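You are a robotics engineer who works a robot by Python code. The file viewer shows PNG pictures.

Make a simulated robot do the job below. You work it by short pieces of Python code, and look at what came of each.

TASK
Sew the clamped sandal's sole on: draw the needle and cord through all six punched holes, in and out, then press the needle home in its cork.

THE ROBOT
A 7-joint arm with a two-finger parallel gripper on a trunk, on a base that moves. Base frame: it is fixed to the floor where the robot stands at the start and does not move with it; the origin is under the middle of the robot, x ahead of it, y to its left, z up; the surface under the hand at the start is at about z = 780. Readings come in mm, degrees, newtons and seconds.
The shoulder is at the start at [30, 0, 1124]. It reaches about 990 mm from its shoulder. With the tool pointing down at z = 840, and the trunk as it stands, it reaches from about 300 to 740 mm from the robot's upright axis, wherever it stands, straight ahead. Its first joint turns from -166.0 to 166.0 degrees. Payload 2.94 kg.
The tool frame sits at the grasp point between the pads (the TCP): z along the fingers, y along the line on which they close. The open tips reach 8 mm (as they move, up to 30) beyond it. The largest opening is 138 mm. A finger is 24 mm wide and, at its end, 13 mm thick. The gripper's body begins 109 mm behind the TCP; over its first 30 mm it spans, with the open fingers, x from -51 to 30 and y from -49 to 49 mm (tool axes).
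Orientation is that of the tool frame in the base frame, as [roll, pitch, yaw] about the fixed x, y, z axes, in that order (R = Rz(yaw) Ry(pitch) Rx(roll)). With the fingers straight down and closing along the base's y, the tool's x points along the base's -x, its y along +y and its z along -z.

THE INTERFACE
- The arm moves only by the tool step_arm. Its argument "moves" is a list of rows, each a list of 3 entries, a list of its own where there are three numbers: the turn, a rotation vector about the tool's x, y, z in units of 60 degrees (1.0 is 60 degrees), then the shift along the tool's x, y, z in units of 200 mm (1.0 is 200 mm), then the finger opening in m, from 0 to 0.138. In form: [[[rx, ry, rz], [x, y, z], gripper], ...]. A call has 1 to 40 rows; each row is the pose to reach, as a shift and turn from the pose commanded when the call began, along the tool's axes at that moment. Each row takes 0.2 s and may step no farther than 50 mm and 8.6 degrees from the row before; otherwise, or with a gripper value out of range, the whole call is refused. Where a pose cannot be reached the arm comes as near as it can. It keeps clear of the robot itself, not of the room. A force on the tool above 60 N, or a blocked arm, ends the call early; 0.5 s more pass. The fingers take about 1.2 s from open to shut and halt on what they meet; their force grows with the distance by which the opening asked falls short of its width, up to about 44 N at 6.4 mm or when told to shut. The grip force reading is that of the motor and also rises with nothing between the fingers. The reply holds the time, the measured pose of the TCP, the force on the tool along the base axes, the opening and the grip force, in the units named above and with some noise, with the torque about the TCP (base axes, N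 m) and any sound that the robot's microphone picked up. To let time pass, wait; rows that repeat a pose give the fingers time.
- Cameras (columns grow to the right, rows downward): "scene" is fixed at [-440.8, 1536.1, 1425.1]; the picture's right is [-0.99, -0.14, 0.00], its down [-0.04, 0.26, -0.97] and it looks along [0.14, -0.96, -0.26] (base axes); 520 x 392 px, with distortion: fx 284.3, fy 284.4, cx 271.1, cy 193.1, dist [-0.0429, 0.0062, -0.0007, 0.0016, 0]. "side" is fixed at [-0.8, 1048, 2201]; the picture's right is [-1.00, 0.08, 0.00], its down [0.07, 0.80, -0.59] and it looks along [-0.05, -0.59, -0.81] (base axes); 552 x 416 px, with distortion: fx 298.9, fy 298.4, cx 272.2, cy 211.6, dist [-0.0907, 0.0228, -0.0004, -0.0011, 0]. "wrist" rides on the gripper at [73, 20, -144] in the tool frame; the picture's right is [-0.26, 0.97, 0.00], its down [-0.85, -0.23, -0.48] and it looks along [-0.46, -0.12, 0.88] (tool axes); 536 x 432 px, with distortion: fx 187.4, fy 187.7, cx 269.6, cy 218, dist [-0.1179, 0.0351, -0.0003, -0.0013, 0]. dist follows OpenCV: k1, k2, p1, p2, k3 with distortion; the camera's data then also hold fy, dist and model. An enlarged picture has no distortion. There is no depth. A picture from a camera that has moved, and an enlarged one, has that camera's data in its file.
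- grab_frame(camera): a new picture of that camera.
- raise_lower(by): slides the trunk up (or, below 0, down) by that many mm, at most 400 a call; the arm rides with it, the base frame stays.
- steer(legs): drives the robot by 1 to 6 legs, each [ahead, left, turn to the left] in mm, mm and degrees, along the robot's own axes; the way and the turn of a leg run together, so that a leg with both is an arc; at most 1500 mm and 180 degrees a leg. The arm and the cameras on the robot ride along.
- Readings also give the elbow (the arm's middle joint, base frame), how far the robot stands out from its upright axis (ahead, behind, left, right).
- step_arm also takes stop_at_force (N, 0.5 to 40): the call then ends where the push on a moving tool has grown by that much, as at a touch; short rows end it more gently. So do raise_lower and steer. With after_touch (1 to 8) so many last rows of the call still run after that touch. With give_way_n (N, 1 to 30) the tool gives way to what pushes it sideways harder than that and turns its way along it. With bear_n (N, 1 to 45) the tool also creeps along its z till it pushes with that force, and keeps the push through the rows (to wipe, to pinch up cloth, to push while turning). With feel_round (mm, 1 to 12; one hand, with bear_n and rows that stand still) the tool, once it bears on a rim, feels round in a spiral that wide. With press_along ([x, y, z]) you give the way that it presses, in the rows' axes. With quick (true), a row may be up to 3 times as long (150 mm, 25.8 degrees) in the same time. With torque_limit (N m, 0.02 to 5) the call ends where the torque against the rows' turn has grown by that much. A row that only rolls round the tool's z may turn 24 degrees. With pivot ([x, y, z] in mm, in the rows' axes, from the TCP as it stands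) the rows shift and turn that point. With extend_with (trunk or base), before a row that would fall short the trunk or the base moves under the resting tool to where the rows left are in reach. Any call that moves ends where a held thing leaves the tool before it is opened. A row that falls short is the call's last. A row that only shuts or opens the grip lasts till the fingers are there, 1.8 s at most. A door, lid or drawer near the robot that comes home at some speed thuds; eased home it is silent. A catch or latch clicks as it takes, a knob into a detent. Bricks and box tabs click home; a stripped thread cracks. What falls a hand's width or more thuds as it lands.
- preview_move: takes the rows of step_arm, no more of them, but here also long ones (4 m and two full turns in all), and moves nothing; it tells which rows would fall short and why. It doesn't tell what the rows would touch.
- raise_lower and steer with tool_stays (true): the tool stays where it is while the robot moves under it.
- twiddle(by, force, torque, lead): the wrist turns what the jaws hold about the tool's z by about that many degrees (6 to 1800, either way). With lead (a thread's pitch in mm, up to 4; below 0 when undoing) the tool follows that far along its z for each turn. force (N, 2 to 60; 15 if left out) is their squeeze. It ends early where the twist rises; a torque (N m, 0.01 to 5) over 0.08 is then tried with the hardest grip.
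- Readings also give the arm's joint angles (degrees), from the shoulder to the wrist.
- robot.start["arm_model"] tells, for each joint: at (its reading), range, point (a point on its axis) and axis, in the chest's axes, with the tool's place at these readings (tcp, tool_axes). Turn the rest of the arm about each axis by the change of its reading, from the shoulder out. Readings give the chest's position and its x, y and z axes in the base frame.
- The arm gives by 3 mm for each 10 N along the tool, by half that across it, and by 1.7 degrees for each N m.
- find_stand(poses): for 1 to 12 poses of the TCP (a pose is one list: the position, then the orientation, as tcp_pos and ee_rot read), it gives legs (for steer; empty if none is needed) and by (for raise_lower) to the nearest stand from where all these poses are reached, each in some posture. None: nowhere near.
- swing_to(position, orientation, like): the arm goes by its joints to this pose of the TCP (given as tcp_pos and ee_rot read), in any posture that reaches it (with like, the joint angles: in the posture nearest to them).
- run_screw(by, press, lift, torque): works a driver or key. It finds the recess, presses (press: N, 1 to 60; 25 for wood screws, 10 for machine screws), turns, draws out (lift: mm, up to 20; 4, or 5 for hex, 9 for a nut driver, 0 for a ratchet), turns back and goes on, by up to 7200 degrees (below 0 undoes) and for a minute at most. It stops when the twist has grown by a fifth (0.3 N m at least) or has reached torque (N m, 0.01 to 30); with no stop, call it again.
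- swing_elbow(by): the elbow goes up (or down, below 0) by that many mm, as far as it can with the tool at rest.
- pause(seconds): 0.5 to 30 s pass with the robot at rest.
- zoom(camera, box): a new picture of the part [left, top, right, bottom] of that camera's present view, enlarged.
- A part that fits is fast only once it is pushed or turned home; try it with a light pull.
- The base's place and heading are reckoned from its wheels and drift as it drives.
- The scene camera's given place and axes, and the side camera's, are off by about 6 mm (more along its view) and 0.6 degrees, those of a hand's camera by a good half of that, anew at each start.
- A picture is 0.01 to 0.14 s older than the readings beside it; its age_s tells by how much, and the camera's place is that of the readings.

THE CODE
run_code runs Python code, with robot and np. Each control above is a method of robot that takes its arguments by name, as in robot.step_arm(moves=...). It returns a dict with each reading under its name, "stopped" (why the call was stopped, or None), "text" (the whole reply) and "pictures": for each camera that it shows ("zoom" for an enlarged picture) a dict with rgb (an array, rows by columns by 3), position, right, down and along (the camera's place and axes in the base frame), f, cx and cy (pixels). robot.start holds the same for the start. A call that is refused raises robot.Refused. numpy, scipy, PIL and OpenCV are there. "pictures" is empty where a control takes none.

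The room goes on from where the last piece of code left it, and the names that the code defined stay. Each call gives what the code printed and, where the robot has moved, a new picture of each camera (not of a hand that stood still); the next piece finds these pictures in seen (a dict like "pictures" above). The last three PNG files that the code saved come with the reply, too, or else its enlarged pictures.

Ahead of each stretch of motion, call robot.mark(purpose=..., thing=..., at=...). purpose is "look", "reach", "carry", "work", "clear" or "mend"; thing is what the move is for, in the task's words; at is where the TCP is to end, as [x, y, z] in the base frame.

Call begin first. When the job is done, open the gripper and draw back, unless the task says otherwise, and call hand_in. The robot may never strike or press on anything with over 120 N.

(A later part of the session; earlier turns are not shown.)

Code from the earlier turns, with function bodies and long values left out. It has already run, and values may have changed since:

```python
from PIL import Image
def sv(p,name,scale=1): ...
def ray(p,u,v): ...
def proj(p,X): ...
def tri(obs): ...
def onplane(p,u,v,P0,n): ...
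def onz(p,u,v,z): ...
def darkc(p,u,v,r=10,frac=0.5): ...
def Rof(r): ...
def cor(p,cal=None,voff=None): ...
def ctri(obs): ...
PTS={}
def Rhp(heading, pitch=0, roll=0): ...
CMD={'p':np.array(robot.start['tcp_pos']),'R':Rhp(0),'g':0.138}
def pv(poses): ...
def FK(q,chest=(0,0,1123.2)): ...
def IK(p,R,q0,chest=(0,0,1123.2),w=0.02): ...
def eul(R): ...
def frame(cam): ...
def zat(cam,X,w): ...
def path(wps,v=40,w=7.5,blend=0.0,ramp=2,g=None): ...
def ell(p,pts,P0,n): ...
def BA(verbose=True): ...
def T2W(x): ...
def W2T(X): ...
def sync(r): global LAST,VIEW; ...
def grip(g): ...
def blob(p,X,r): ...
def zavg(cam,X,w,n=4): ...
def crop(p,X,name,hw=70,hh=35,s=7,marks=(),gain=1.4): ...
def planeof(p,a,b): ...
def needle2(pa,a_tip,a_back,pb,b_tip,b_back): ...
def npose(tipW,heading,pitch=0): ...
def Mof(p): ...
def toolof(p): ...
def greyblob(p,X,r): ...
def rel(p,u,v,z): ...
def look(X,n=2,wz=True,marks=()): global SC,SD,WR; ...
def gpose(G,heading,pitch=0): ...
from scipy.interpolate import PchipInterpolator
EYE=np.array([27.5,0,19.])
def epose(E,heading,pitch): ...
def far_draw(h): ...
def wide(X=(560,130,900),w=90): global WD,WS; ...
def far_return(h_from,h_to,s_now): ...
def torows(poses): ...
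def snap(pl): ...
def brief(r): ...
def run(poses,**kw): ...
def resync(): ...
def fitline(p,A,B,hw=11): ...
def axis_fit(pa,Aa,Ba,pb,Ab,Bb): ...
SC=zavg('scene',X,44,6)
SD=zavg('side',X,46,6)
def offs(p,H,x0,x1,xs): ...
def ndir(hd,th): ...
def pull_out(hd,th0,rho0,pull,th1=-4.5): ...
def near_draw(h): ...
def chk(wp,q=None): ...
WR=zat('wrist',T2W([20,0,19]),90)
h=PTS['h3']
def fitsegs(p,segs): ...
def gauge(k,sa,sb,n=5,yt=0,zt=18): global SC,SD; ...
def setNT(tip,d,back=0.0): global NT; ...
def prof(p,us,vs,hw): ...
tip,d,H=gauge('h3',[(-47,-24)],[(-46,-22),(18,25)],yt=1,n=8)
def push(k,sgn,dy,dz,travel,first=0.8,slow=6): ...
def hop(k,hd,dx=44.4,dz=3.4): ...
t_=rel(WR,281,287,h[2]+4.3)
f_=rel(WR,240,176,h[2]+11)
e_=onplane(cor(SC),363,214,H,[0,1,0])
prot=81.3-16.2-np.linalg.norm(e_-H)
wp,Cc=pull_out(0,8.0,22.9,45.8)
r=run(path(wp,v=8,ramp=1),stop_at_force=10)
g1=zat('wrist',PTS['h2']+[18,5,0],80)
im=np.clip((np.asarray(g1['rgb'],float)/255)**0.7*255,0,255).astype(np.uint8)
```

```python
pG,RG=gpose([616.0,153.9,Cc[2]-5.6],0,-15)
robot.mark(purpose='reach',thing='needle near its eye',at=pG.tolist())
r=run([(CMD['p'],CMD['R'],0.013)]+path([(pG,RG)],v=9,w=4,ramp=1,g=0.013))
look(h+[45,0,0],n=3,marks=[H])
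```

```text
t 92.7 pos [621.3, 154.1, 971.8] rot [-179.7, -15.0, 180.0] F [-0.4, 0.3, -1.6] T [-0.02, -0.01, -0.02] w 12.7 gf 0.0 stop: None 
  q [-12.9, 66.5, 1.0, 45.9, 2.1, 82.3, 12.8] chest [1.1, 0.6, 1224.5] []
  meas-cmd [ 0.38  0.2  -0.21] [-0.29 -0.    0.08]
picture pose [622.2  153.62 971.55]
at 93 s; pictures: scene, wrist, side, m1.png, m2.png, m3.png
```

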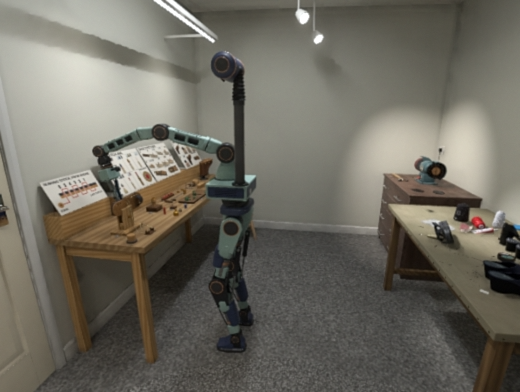

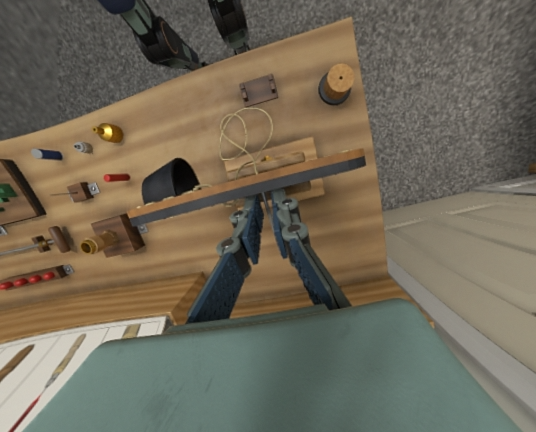

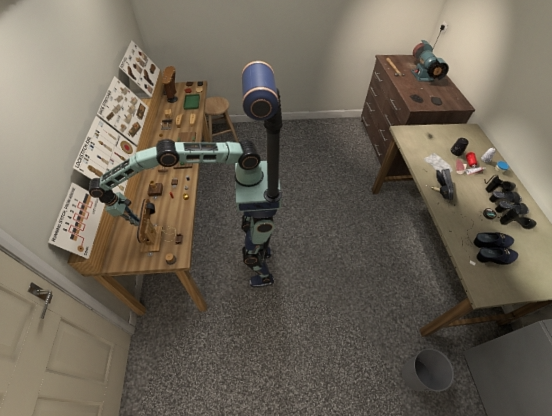

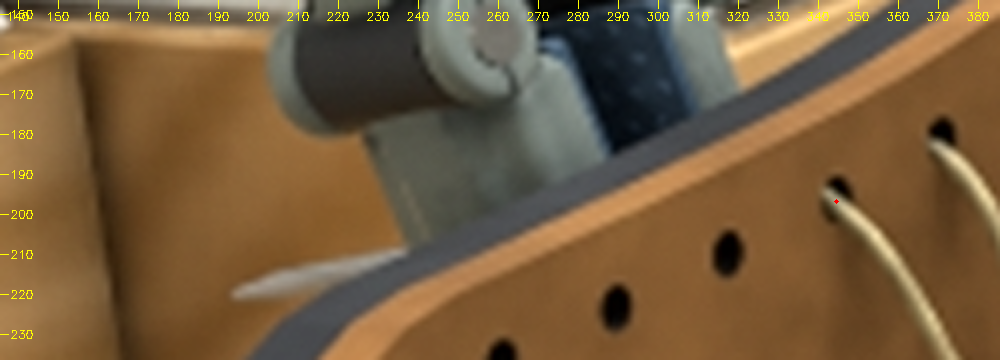

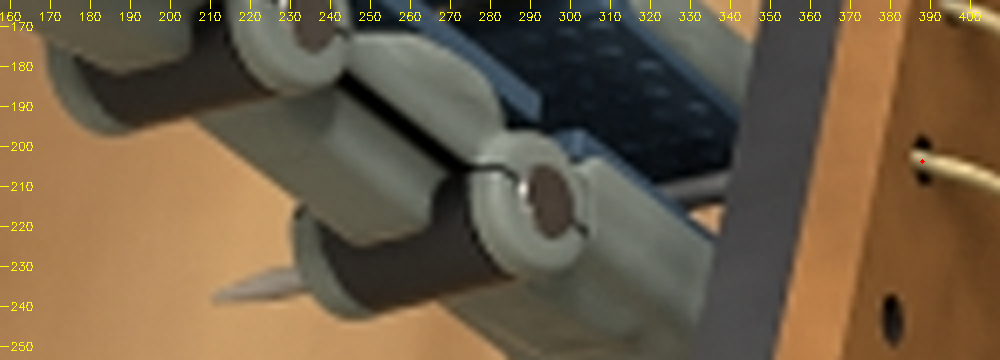

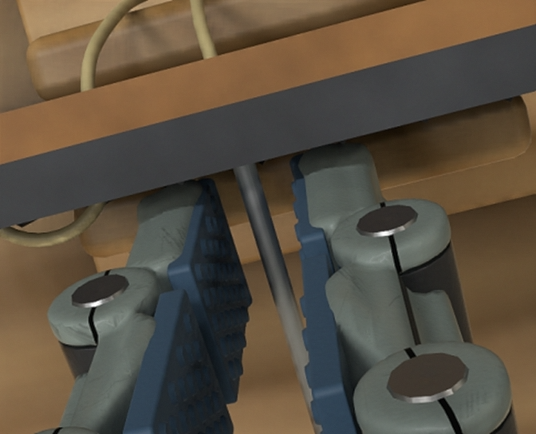

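```python
t_=ctri([(SC,193.5,220.5),(SD,210.5,238.3)])[0];print('tip',t_,W2T(t_),np.degrees(np.arctan2(t_[2]-(H[2]-1),t_[0]-600)))
def far_draw(h):
    ex=h+[16,0,0]
    S=[15,60,150,300,480,700,880]
    dx=PchipInterpolator(S,[15,50,95,135,155,140,100]);dy=PchipInterpolator(S,[0,0,-3,-12,-28,-55,-85]);pt=PchipInterpolator(S,[0,10,23,41,62,86,104])
    def f(s):
        x,y=float(dx(s)),float(dy(s));return epose(ex+[x,y,np.sqrt(max(0,s*s-x*x-y*y))],0,float(pt(s)))
    return f
hc=np.array([584.2,153.9,Cc[2]]);fd=far_draw(hc)
chk([fd(s) for s in (15,60,150,300,400,600,700,800)])
r=pv([fd(s) for s in (15,60,150,300,400,600,700,800)]);assert 'every row' in r['text']
robot.mark(purpose='work',thing='draw cord through hole 3',at=fd(410)[0].tolist())
r=grip(0.0);assert 2<r['grip_width']<4
wp=[(*gpose([622.5,hc[1],hc[2]],0,0),6),(*fd(15),14)]+[(*fd(s),25 if s<100 else 35) for s in (35,60,100,150,220,300,410)]
r=run(path(wp,blend=0.4,ramp=1))
wide((560,150,880),w=70)
```

```text
tip [666.69 156.03 942.39] [-51.45   2.02  16.65] -12.82141013255042
[642.7  153.9  978.26] [-16.4   54.94  -4.29  66.57   4.12  58.63  11.78] 0.01
[ 673.98  153.9  1015.91] [-19.15  49.82  -8.21  70.95   4.97  49.91  11.48] 0.0
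[ 713.09  150.9  1103.53] [-22.17  41.95 -12.5   73.78   4.02  42.6   12.04] 0.0
[ 743.49  141.9  1259.28] [-26.71  30.13 -18.15  75.81  -0.42  35.21  14.43] 0.0
[ 751.49  133.7  1362.99] [-29.65  23.68 -21.46  75.67  -5.19  30.47  17.16] 0.0
[ 738.42  112.25 1570.22] [-34.79  14.07 -27.19  70.99 -16.53  22.9   23.61] 0.01
[ 723.16   98.9  1671.66] [-33.46  11.76 -26.43  65.   -20.8   20.38  25.35] 0.0
[ 700.13   83.21 1772.06] [-28.87  11.23 -23.17  56.   -20.38  19.05  23.08] 0.0
every row is in reach
t 93.4 pos [623.8, 153.1, 971.0] rot [-179.7, -15.0, 180.0] F [0.14, -0.1, 0.05] T [-0.02, -0.03, -0.01] w 2.7 gf 40.4 stop: None 
  q [-12.9, 66.7, 1.0, 45.5, 2.1, 82.5, 12.8] chest [1.2, 0.6, 1224.5] []
  meas-cmd [ 2.88 -0.8  -1.01] [-0.29 -0.    0.08]
t 97.3 pos [753.7, 134.5, 1373.5] rot [-179.8, 54.1, -179.7] F [-0.4, 1.0, 0.5] T [-0.01, 0.01, 0.01] w 2.7 gf 40.3 stop: None 
  q [-23.9, 22.9, -12.8, 74.9, -13.4, 30.5, 22.6] chest [1.1, 0.7, 1224.5] []
  meas-cmd [1.76 1.73 0.2 ] [-0.12 -0.14  0.14]
at 97 s; pictures: scene, wrist, side, m1.png, m2.png
```

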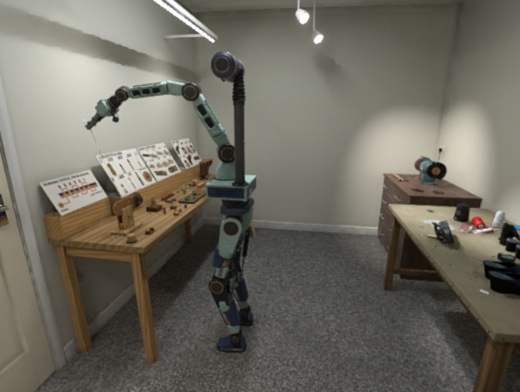

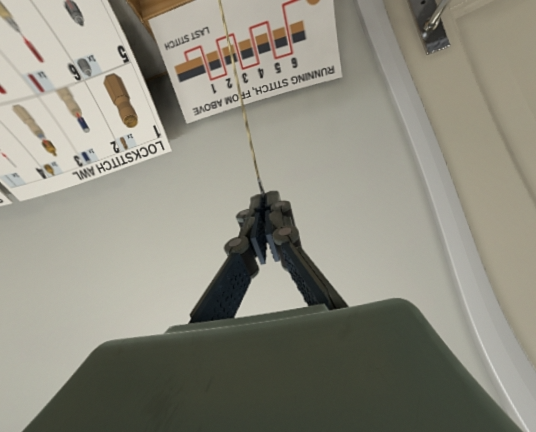

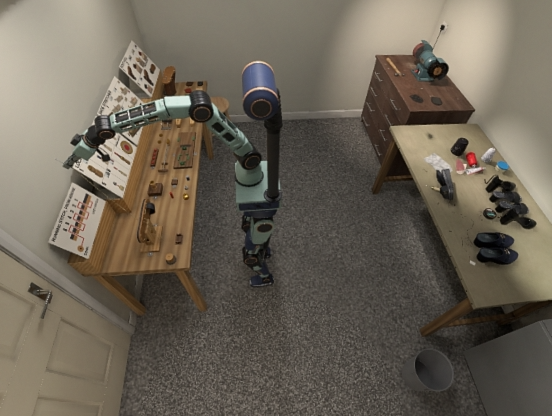

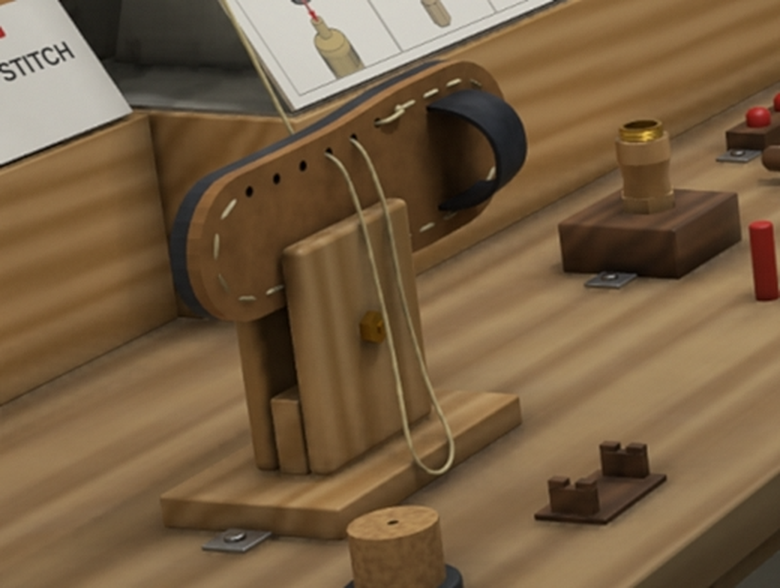

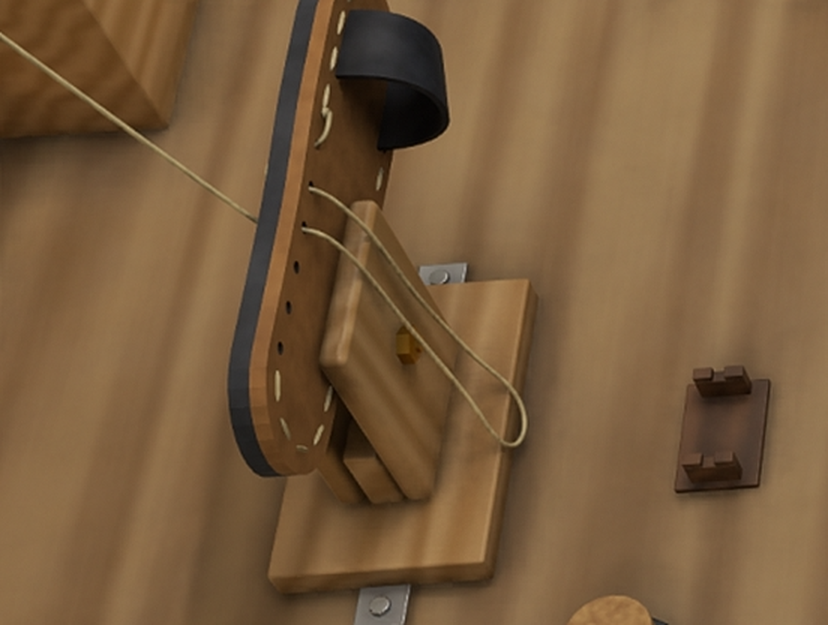

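```python
robot.mark(purpose='work',thing='draw cord through hole 3',at=fd(615)[0].tolist())
r=run(path([fd(s) for s in (480,545)],v=35,ramp=1))
r=run(path([fd(s) for s in (580,615)],v=5,ramp=0),stop_at_force=3)
wide((560,150,900),w=56)
```

```text
t 99.0 pos [745.4, 123.3, 1512.2] rot [-178.8, 69.1, -178.8] F [0.7, 0.5, -0.4] T [-0.01, -0.01, -0.03] w 2.7 gf 40.4 stop: None 
  q [-27.7, 16.0, -17.2, 72.2, -20.4, 25.8, 26.5] chest [1.3, 0.6, 1224.5] []
  meas-cmd [-0.04  4.46 -1.32] [-0.43  0.17  0.08]
t 102.4 pos [737.1, 114.1, 1586.2] rot [-179.2, 76.7, -179.2] F [-0.2, 0.2, 0.2] T [0.01, -0.01, -0.01] w 2.7 gf 40.6 stop: None 
  q [-28.6, 13.5, -18.6, 69.2, -23.1, 23.9, 27.8] chest [1.2, 0.6, 1224.5] []
  meas-cmd [0.82 3.74 0.63] [-0.18  0.26  0.02]
at 102 s; pictures: scene, wrist, side, m1.png, m2.png
```

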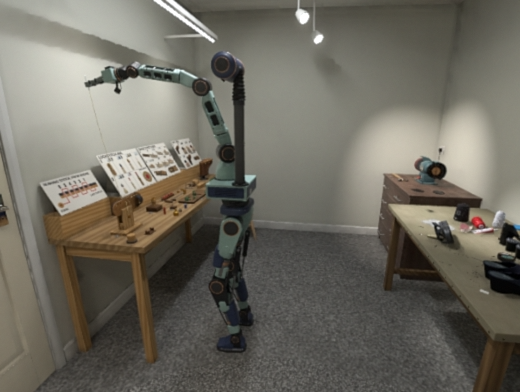

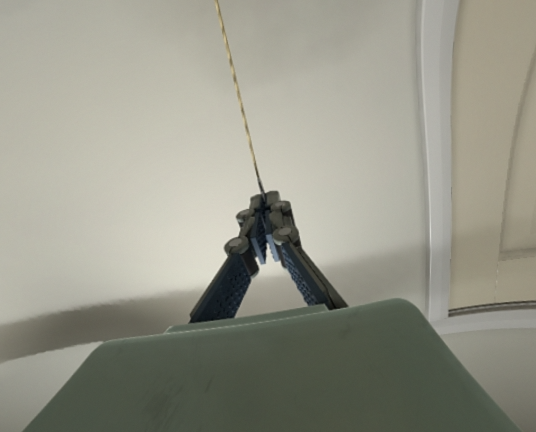

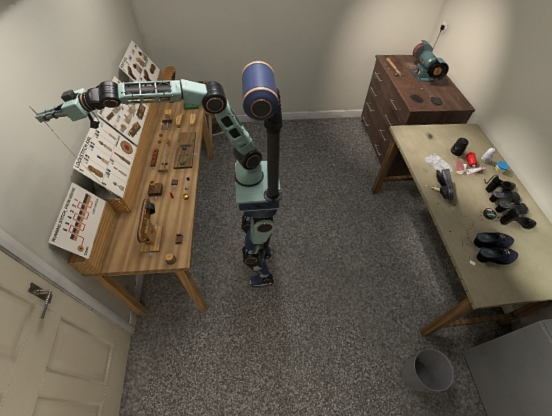

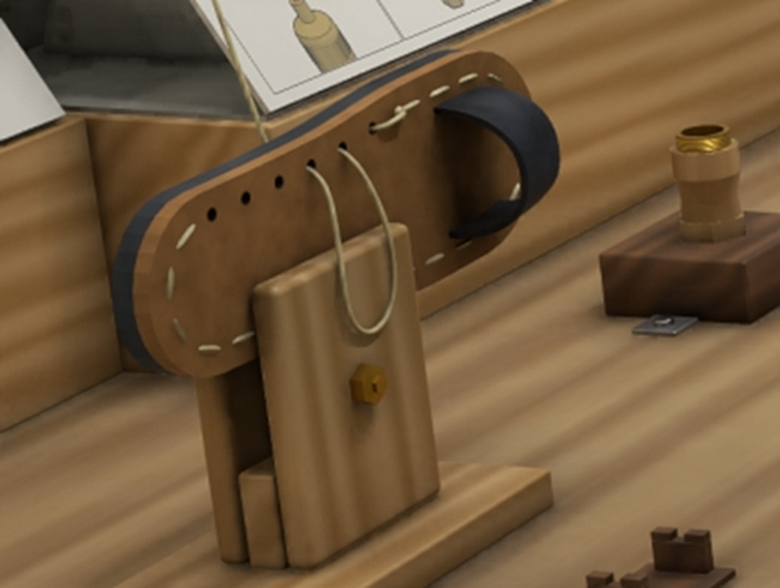

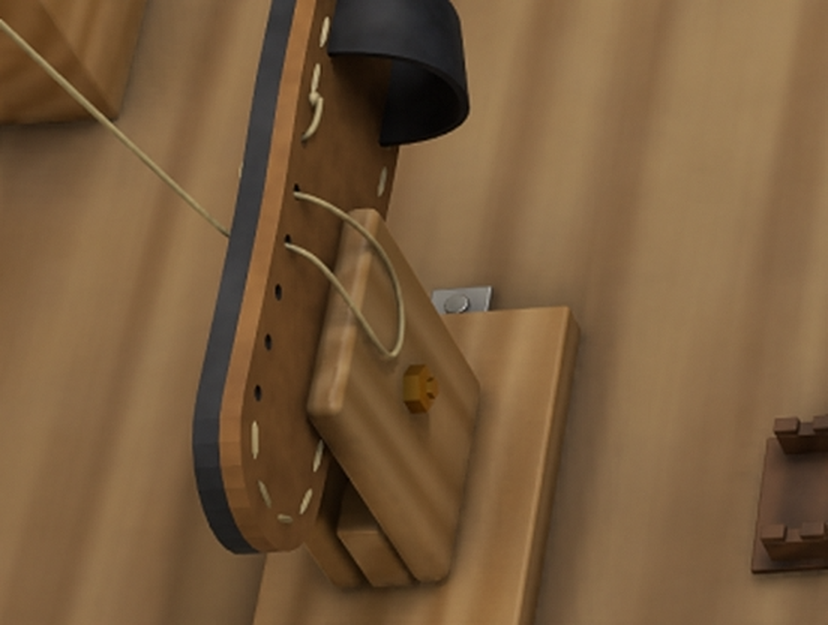

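```python
robot.mark(purpose='work',thing='draw stitch 3 tight',at=fd(782)[0].tolist())
r=run(path([fd(s) for s in (680,745)],v=35,ramp=1))
assert np.linalg.norm(r['ft_force'])<3
r=run(path([fd(s) for s in (770,800)],v=4.5,ramp=0),stop_at_force=3.5)
print('s',np.linalg.norm(T2W(EYE)-h-[16,0,0]))
wide(h,w=46)
```

```text
t 103.9 pos [715.8, 96.6, 1716.8] rot [-18.2, 89.1, -18.2] F [-0.2, -0.3, -0.3] T [-0.02, -0.03, 0.01] w 2.7 gf 40.8 stop: None 
  q [-28.2, 11.5, -20.0, 60.7, -25.6, 20.0, 27.8] chest [1.3, 0.7, 1224.5] []
  meas-cmd [ 1.39  4.41 -0.08] [-0.28 -0.21 -0.  ]
t 106.5 pos [706.7, 92.5, 1750.9] rot [-4.5, 85.9, -4.6] F [-0.2, 0.2, -2.8] T [0.0, 0.11, 0.02] w 2.7 gf 40.9 stop: stopped in row 10: the force on the tool changed by as much as was asked; the commanded pose now lies on the row's line, as far along as the tool got 
  q [-27.1, 11.5, -19.5, 57.3, -24.8, 20.0, 26.4] chest [1.5, 0.7, 1224.5] []
  meas-cmd [0. 0. 0.] [0. 0. 0.]
s 779.3989319229222
at 106 s; pictures: scene, wrist, side, m1.png, m2.png
```

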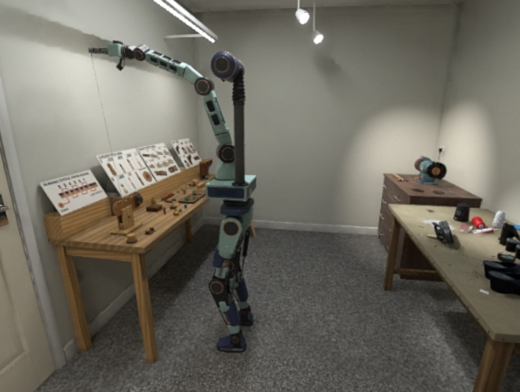

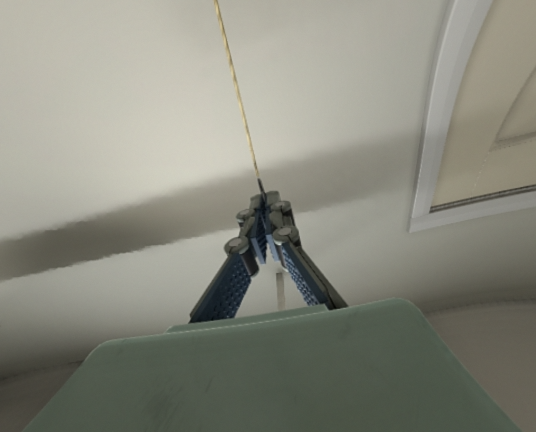

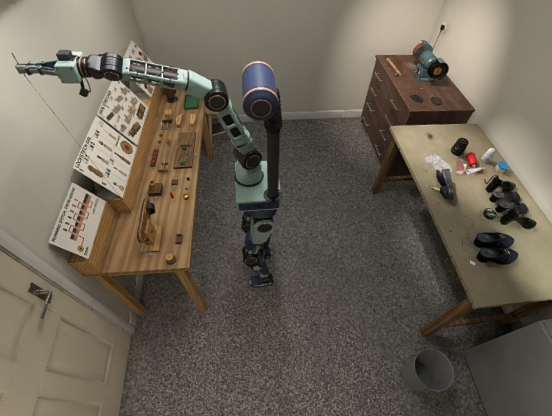

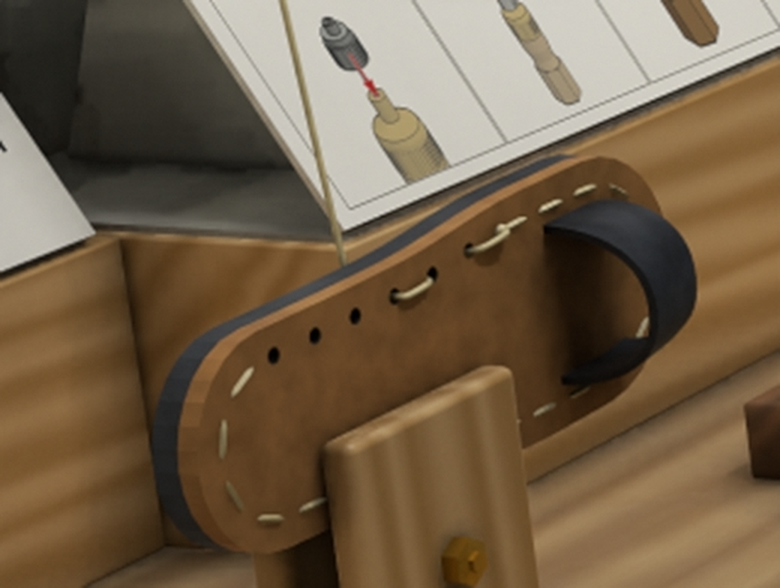

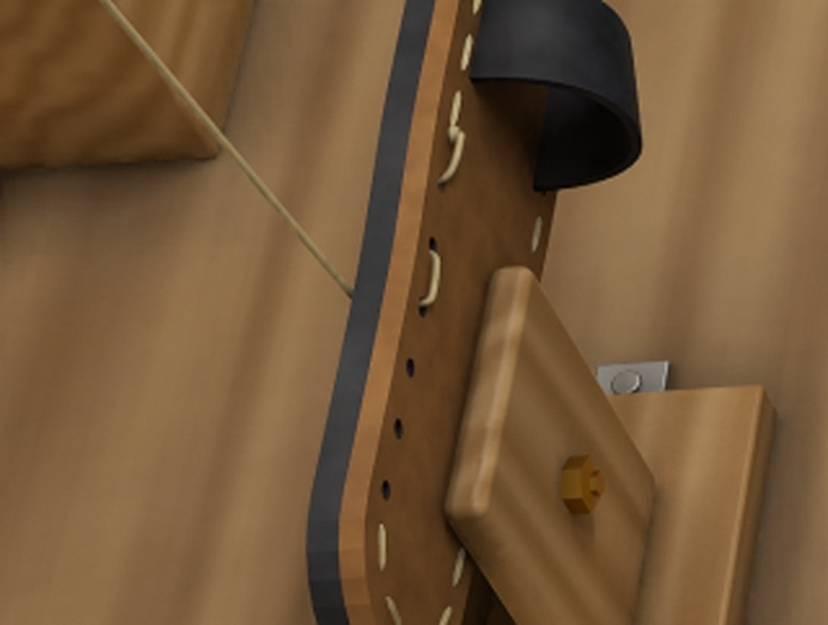

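```python
def far_return(h_from,h_to,s_now):
    f=far_draw(h_from);b=h_to+[16,0,0]
    wp=[f(s) for s in (780,700,600,500) if s<s_now-40]
    wp+=[epose([b[0]+130,h_from[1]-8,1270],22,45),epose([b[0]+88,h_from[1]-4,1130],80,22),epose([b[0]+88,b[1]-10,1020],145,6),epose(b+[98,-1,-1],180,0)]
    return wp
h=PTS['h4'];wp=far_return(PTS['h3'],h,780)
rows=path(wp,v=45,w=8.2,blend=1.5,ramp=2);print(len(rows))
r=pv([(p,R) for p,R,g in rows]);assert 'every row' in r['text']
robot.mark(purpose='carry',thing='needle to hole 4',at=wp[-1][0].tolist())
r=run(rows);resync()
tip,d,H=gauge('h4',[(-46,-24)],[(-46,-22)],yt=-1.5,zt=17,n=6)
def tipview(tip,d,H,back=12):
    mk=[tip-d*s for s in (0,5,10,20,30)]+[H]
    crop(SC,tip-d*back,'m1.png',hw=45,hh=15,s=11,marks=mk);crop(SD,tip-d*back,'m2.png',hw=45,hh=15,s=11,marks=mk)
    print('marks',proj(cor(SC),tip),proj(cor(SD),tip))
tipview(tip,d,H);sv(zat('side',np.array([650,150,900.]),80),'m3.png',1.3)
```

```text
33
every row is in reach
t 113.5 pos [674.9, 173.2, 976.7] rot [180.0, -0.3, 0.2] F [0.0, 0.2, -0.2] T [-0.01, 0.02, 0.0] w 2.7 gf 40.5 stop: None 
  q [-3.1, 64.6, 28.3, 52.6, -27.6, 67.9, -153.1] chest [1.3, 0.7, 1224.5] []
  meas-cmd [ 4.26 -0.98  1.04] [ 0.  -0.3  0.2]
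 fit n 42 / 42 width 7.4 mad 0.06
 fit n 57 / 57 width 6.8 mad 0.04
hole [583.47 175.8  957.99] (model [584.14 175.18 957.66] ) tip [621.49 174.13 960.37] heading -179.48 pitch 1.12 tip in tool [-53.49  -1.12  16.05] eye [27.8  -1.58 18.07]
marks [318.32 200.28] [339.22 207.97]
at 114 s; pictures: scene, wrist, side, m1.png, m2.png, m3.png
```

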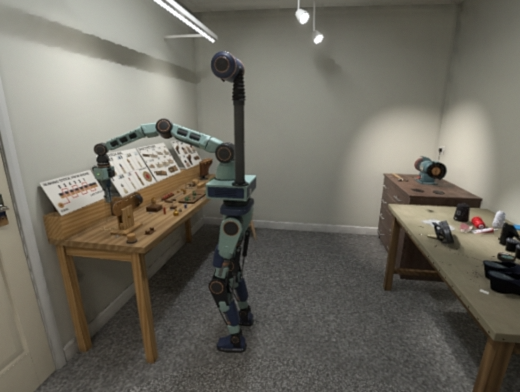

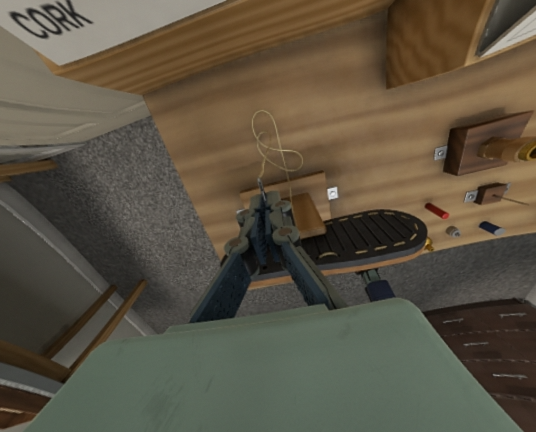

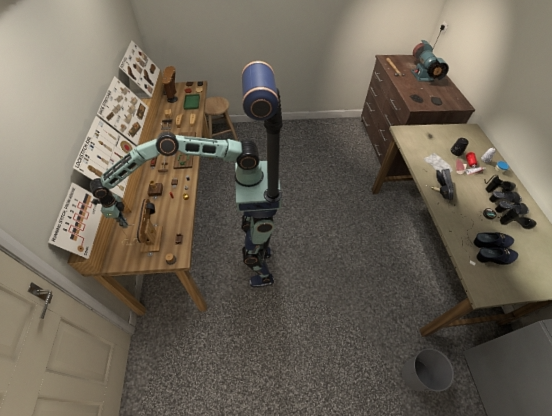

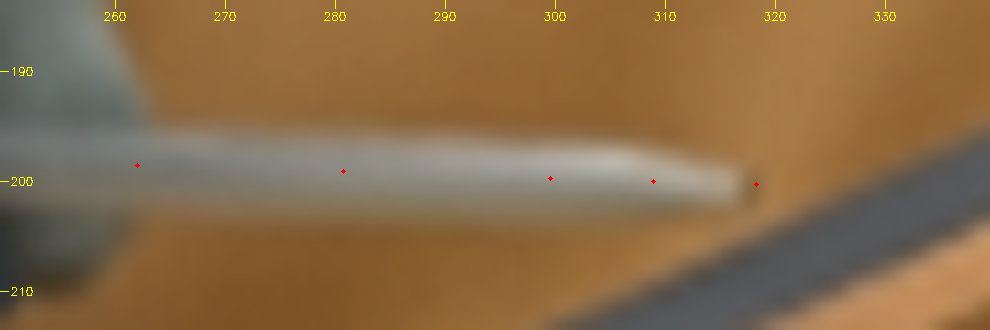

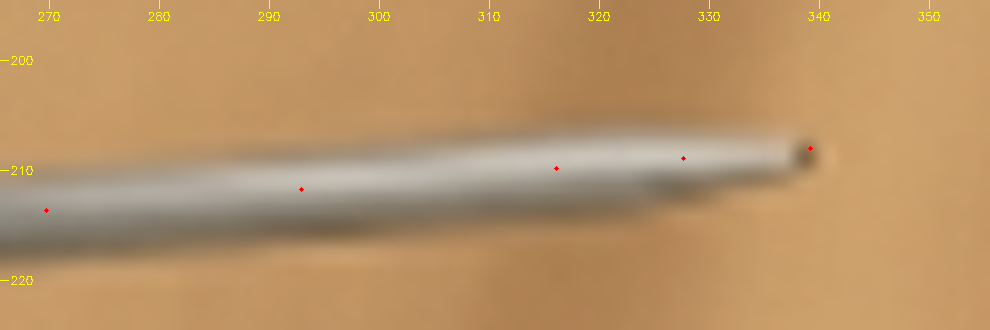

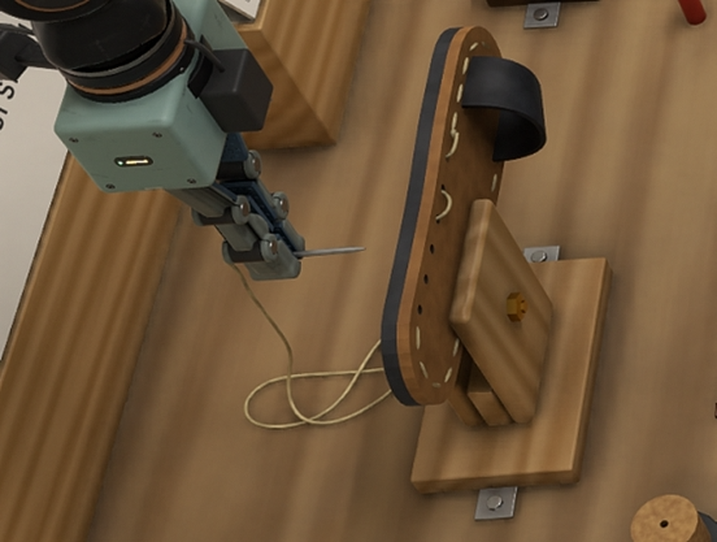

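```python
tip=ctri([(SC,318,200.6),(SD,339,208.7)])[0];print(tip)
setNT(tip,d);pA,RA=npose(H+[16.2+6,0,0.4],180)
robot.mark(purpose='carry',thing='needle to hole 4',at=pA.tolist())
r=run(path([(pA,RA)],v=6,ramp=1))
tip,d,H=gauge('h4',[(-36,-24),(22,26)],[(-46,-22)],yt=-1.5,zt=17,n=6)
mk=[H+[x,0,0] for x in (0,16,25,35,45,55,95,102)]
crop(SC,H+[70,0,0],'m1.png',hw=70,hh=20,s=7,marks=mk);crop(SD,H+[30,0,0],'m2.png',hw=80,hh=20,s=6,marks=mk)
```

```text
[621.49 174.4  960.3 ]
t 114.8 pos [658.8, 173.4, 977.6] rot [-179.9, -1.1, -0.4] F [-0.3, -0.2, 0.0] T [-0.02, 0.0, -0.01] w 2.7 gf 40.5 stop: None 
  q [-1.9, 61.0, 28.1, 60.5, -27.8, 63.3, -150.3] chest [1.1, 0.6, 1224.5] []
  meas-cmd [ 0.07 -0.72  1.77] [ 0.1   0.32 -0.07]
 fit n 26 / 33 width 6.2 mad 0.06
 fit n 57 / 57 width 6.9 mad 0.05
hole [583.85 175.39 957.8 ] (model [584.14 175.18 957.66] ) tip [605.64 174.43 958.11] heading -179.64 pitch 0.13 tip in tool [-53.53  -0.63  18.46] eye [27.73 -1.71 20.2 ]
at 115 s; pictures: scene, wrist, side, m1.png, m2.png
```

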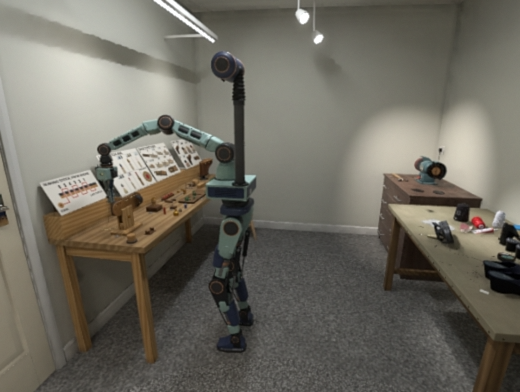

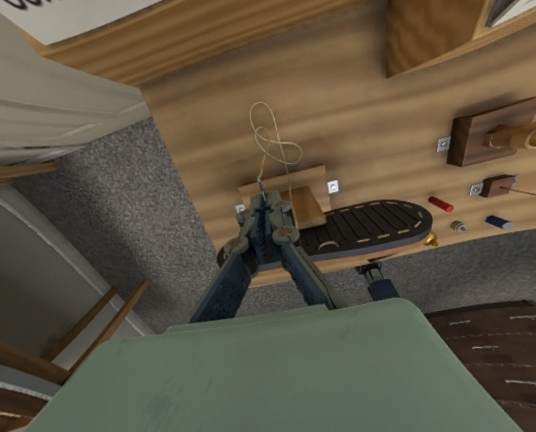

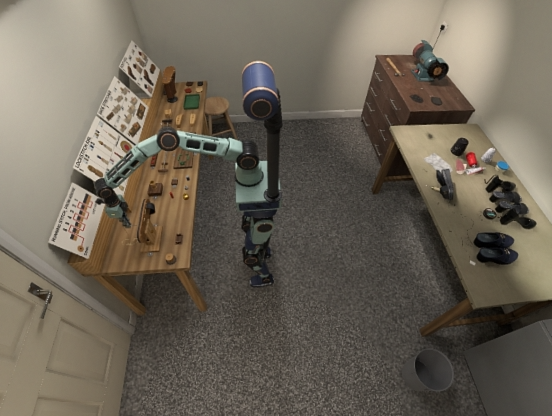

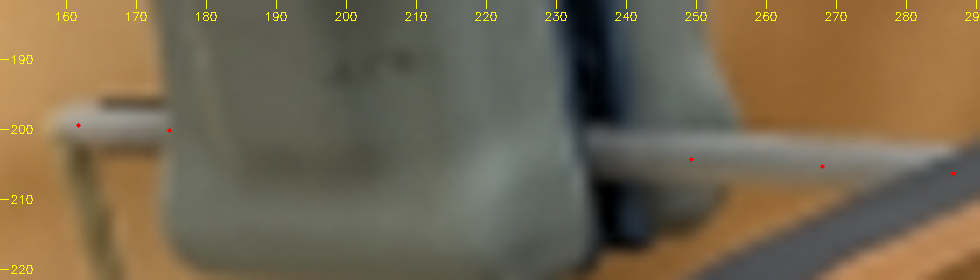

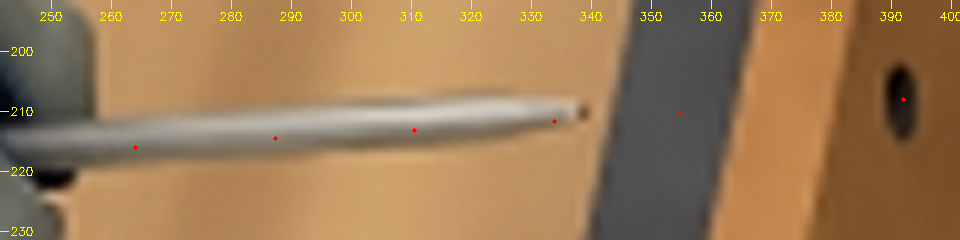

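```python
r=push(4,-1,0.85,0.05,46.4,first=2.5,slow=10)
look(h+[5,0,0],n=3,marks=[H,H+[-23.5,0,0]])
```

```text
t 117.7 pos [613.2, 175.7, 975.4] rot [-179.8, -1.7, -0.4] F [0.0, -1.2, 0.1] T [-0.02, -0.01, 0.0] w 2.7 gf 40.3 stop: None 
  q [-0.1, 53.5, 28.3, 76.2, -28.0, 55.3, -145.7] chest [1.1, 0.6, 1224.4] []
  meas-cmd [ 0.87  0.73 -0.18] [ 0.19 -0.28 -0.07]
picture pose [612.32 173.95 976.48]
at 118 s; pictures: scene, wrist, side, m1.png, m2.png, m3.png
```

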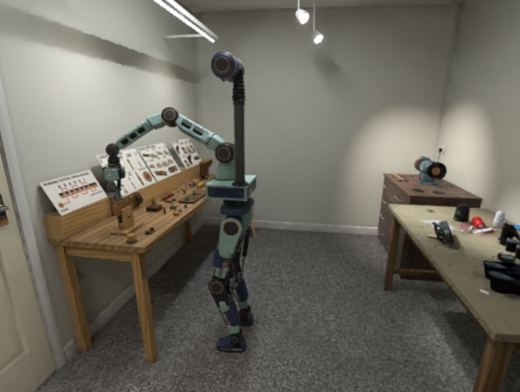

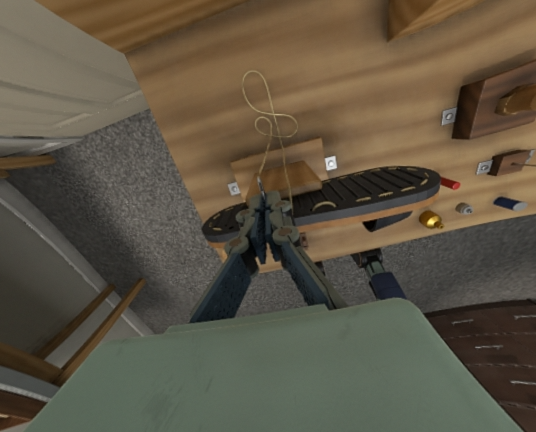

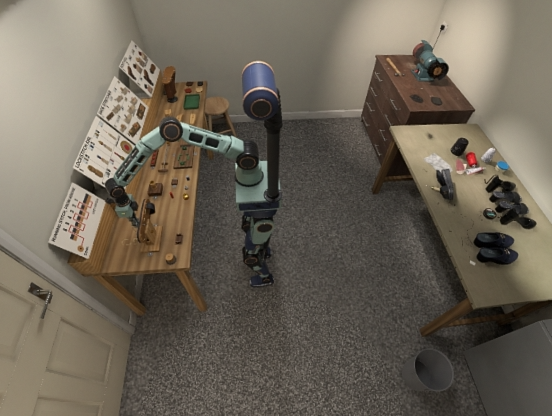

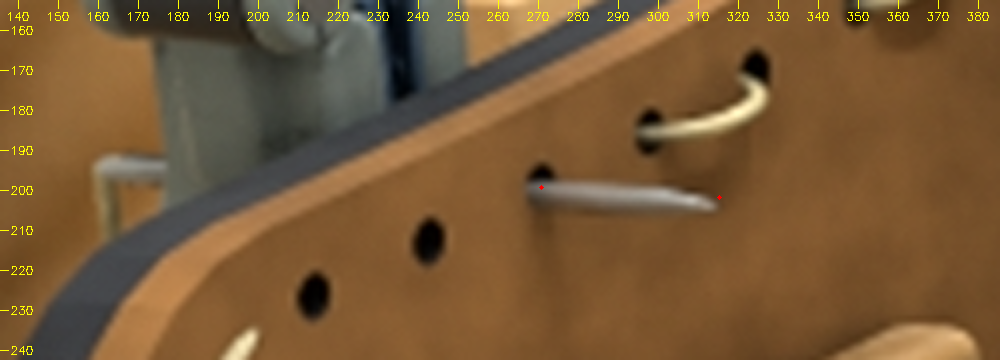

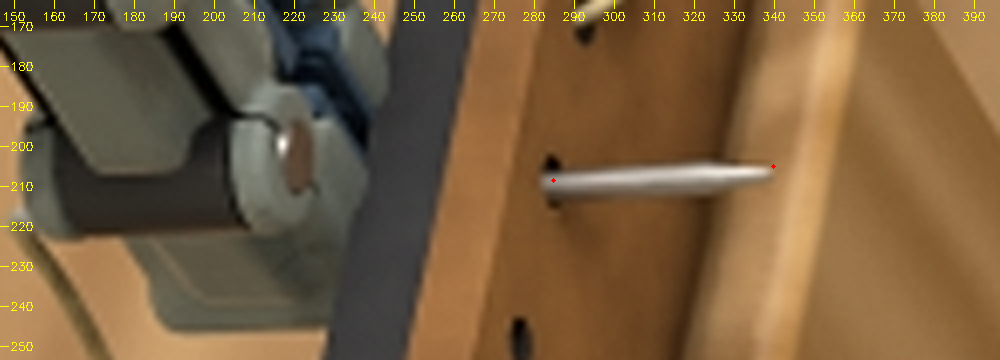

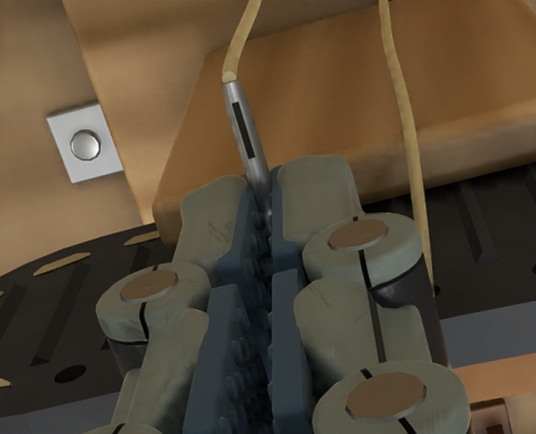

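```python
r=hop(4,180,dx=44.2,dz=4.2)
look(h+[15,0,0],n=3,marks=[H,H+[57.8,0,0]])
```

```text
t 120.8 pos [567.5, 175.3, 978.7] rot [179.9, -0.2, 0.2] F [-0.5, 0.2, 0.4] T [0.01, 0.0, 0.01] w 13.1 gf 0.0 stop: None 
  q [1.0, 48.6, 29.1, 85.9, -27.6, 52.6, -143.4] chest [1.2, 0.6, 1224.5] []
  meas-cmd [-0.63  0.33 -1.08] [-0.1 -0.2  0.2]
picture pose [568.71 173.51 979.15]
at 121 s; pictures: scene, wrist, side, m1.png, m2.png, m3.png
```

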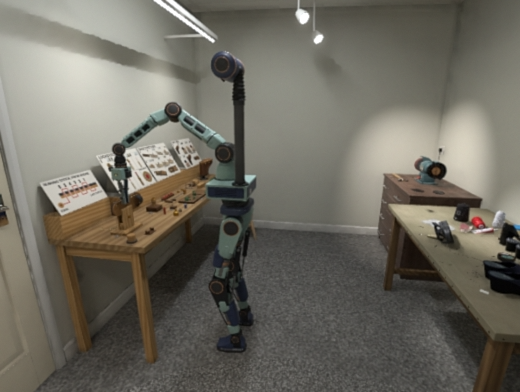

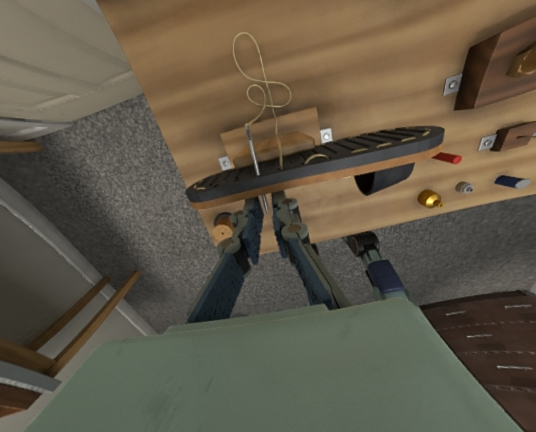

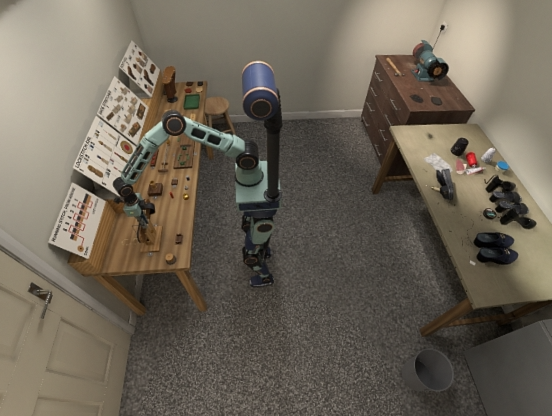

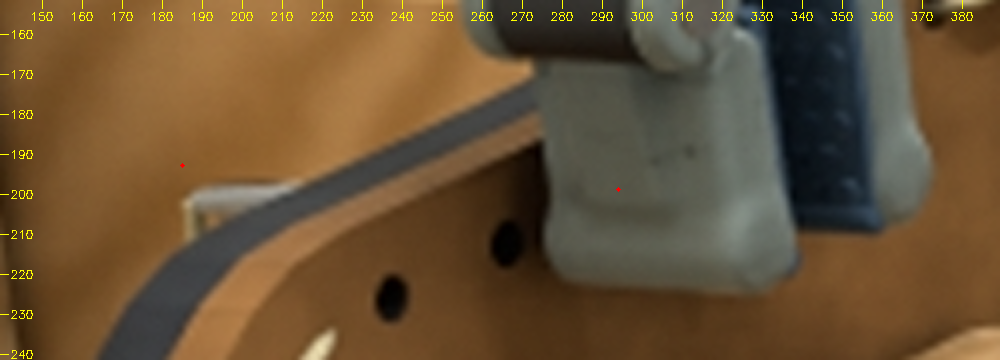

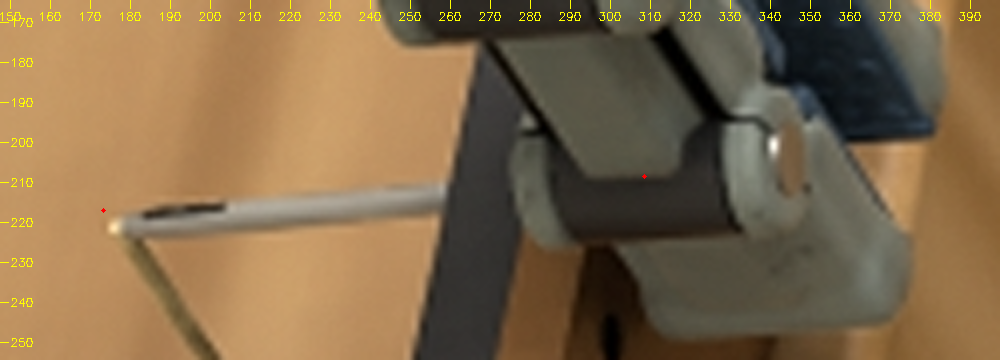

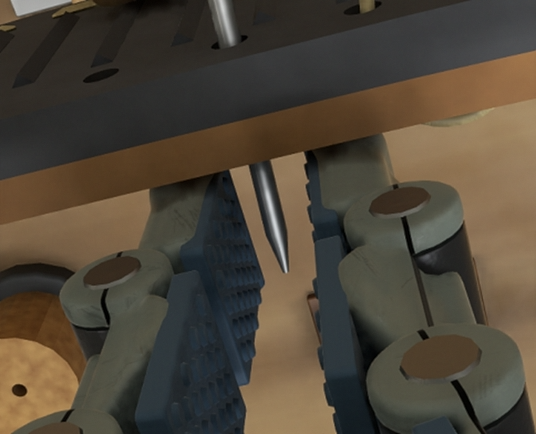

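```python
t_=rel(WR,285,273,h[2]+3.5);f_=rel(WR,249,165,h[2]+11);print('tip',t_,'face',f_,'protrusion',f_[0]-t_[0])
e_=ctri([(SC,188,201.5),(SD,178,221)])[0];print('eye',e_-H)
wp,Cc=pull_out(180,6.0,22.9,69.3-(f_[0]-t_[0]));print(Cc)
robot.mark(purpose='work',thing='draw needle through hole 4',at=wp[-1][0].tolist())
r=grip(0.0);assert 2<r['grip_width']<4
r=run(path(wp,v=8,ramp=1),stop_at_force=10)
look(h+[-25,0,0],n=2,marks=[H],wz=False);sv(zat('wrist',h,70),'m3.png')
```

```text
tip [-6.4  -1.78 17.95] face [16.27 -1.14 10.58] protrusion 22.665058625228205
eye [57.74 -1.04 -4.69]
[590.9  174.97 958.38]
t 121.5 pos [567.4, 175.1, 978.6] rot [179.9, -0.2, 0.2] F [0.03, -0.19, 0.16] T [-0.01, -0.01, -0.03] w 2.8 gf 40.6 stop: None 
  q [1.0, 48.6, 29.1, 85.9, -27.6, 52.6, -143.4] chest [1.2, 0.6, 1224.5] []
  meas-cmd [-0.73  0.13 -1.18] [-0.1 -0.2  0.2]
t 124.2 pos [517.3, 175.7, 971.3] rot [179.9, -10.6, 0.1] F [-0.7, -0.5, 0.1] T [0.02, 0.01, -0.03] w 2.8 gf 40.6 stop: None 
  q [-3.5, 37.4, 23.2, 108.1, -35.6, 31.5, -129.2] chest [1.3, 0.5, 1224.5] []
  meas-cmd [-0.82  0.73 -0.31] [-0.1  -0.1   0.08]
at 124 s; pictures: scene, wrist, side, m1.png, m2.png, m3.png
```

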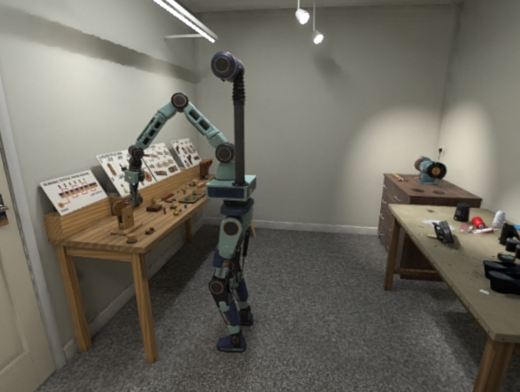

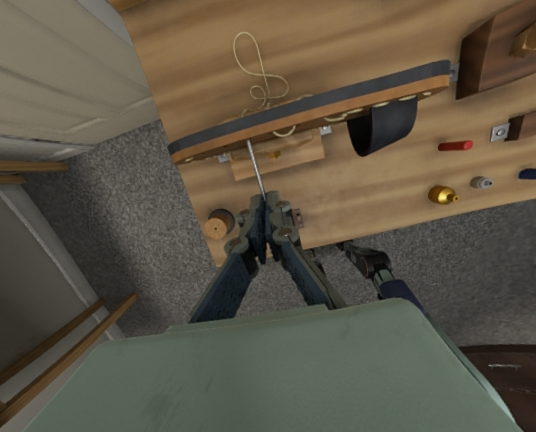

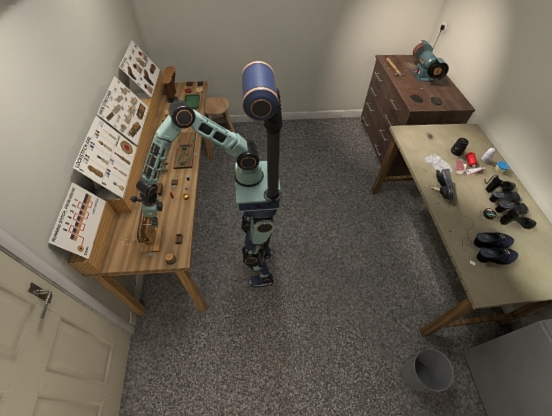

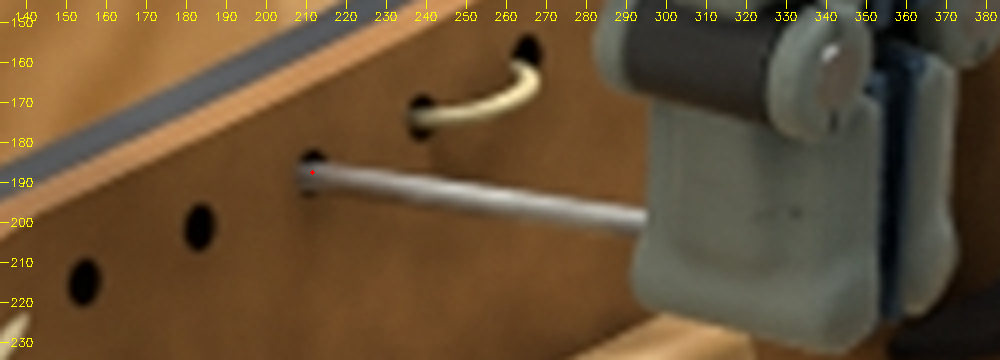

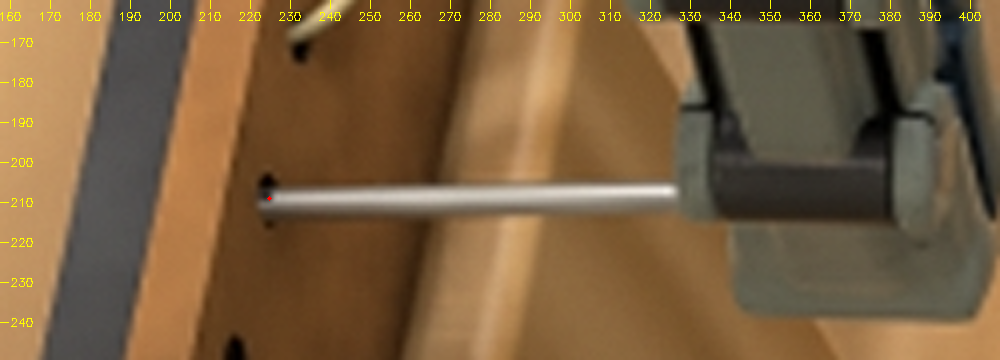

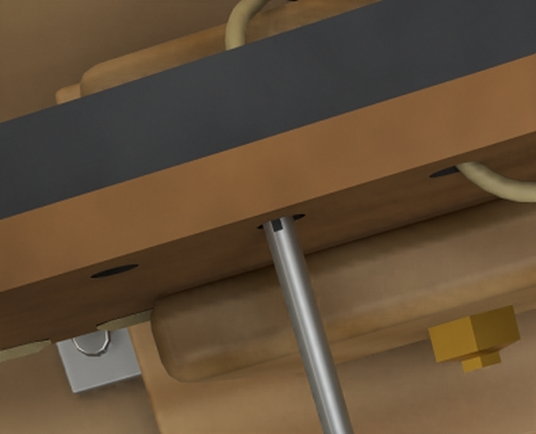

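```python
pG,RG=gpose([568.1,175.1,Cc[2]-5.3],180,-14)
robot.mark(purpose='reach',thing='needle near its eye',at=pG.tolist())
r=run([(CMD['p'],CMD['R'],0.013)]+path([(pG,RG)],v=9,w=4,ramp=1,g=0.013))
look(h+[-25,0,-5],n=2,marks=[H])
```

```text
t 126.4 pos [563.8, 175.3, 969.3] rot [180.0, -13.8, 0.1] F [0.7, 0.1, -0.1] T [0.01, 0.02, 0.0] w 12.8 gf 0.0 stop: None 
  q [-3.9, 40.9, 21.8, 101.9, -37.7, 31.3, -129.8] chest [1.3, 0.7, 1224.5] []
  meas-cmd [ 0.3   0.2  -2.22] [-0.   0.2  0.1]
picture pose [563.24 173.98 969.22]
at 126 s; pictures: scene, wrist, side, m1.png, m2.png, m3.png
```

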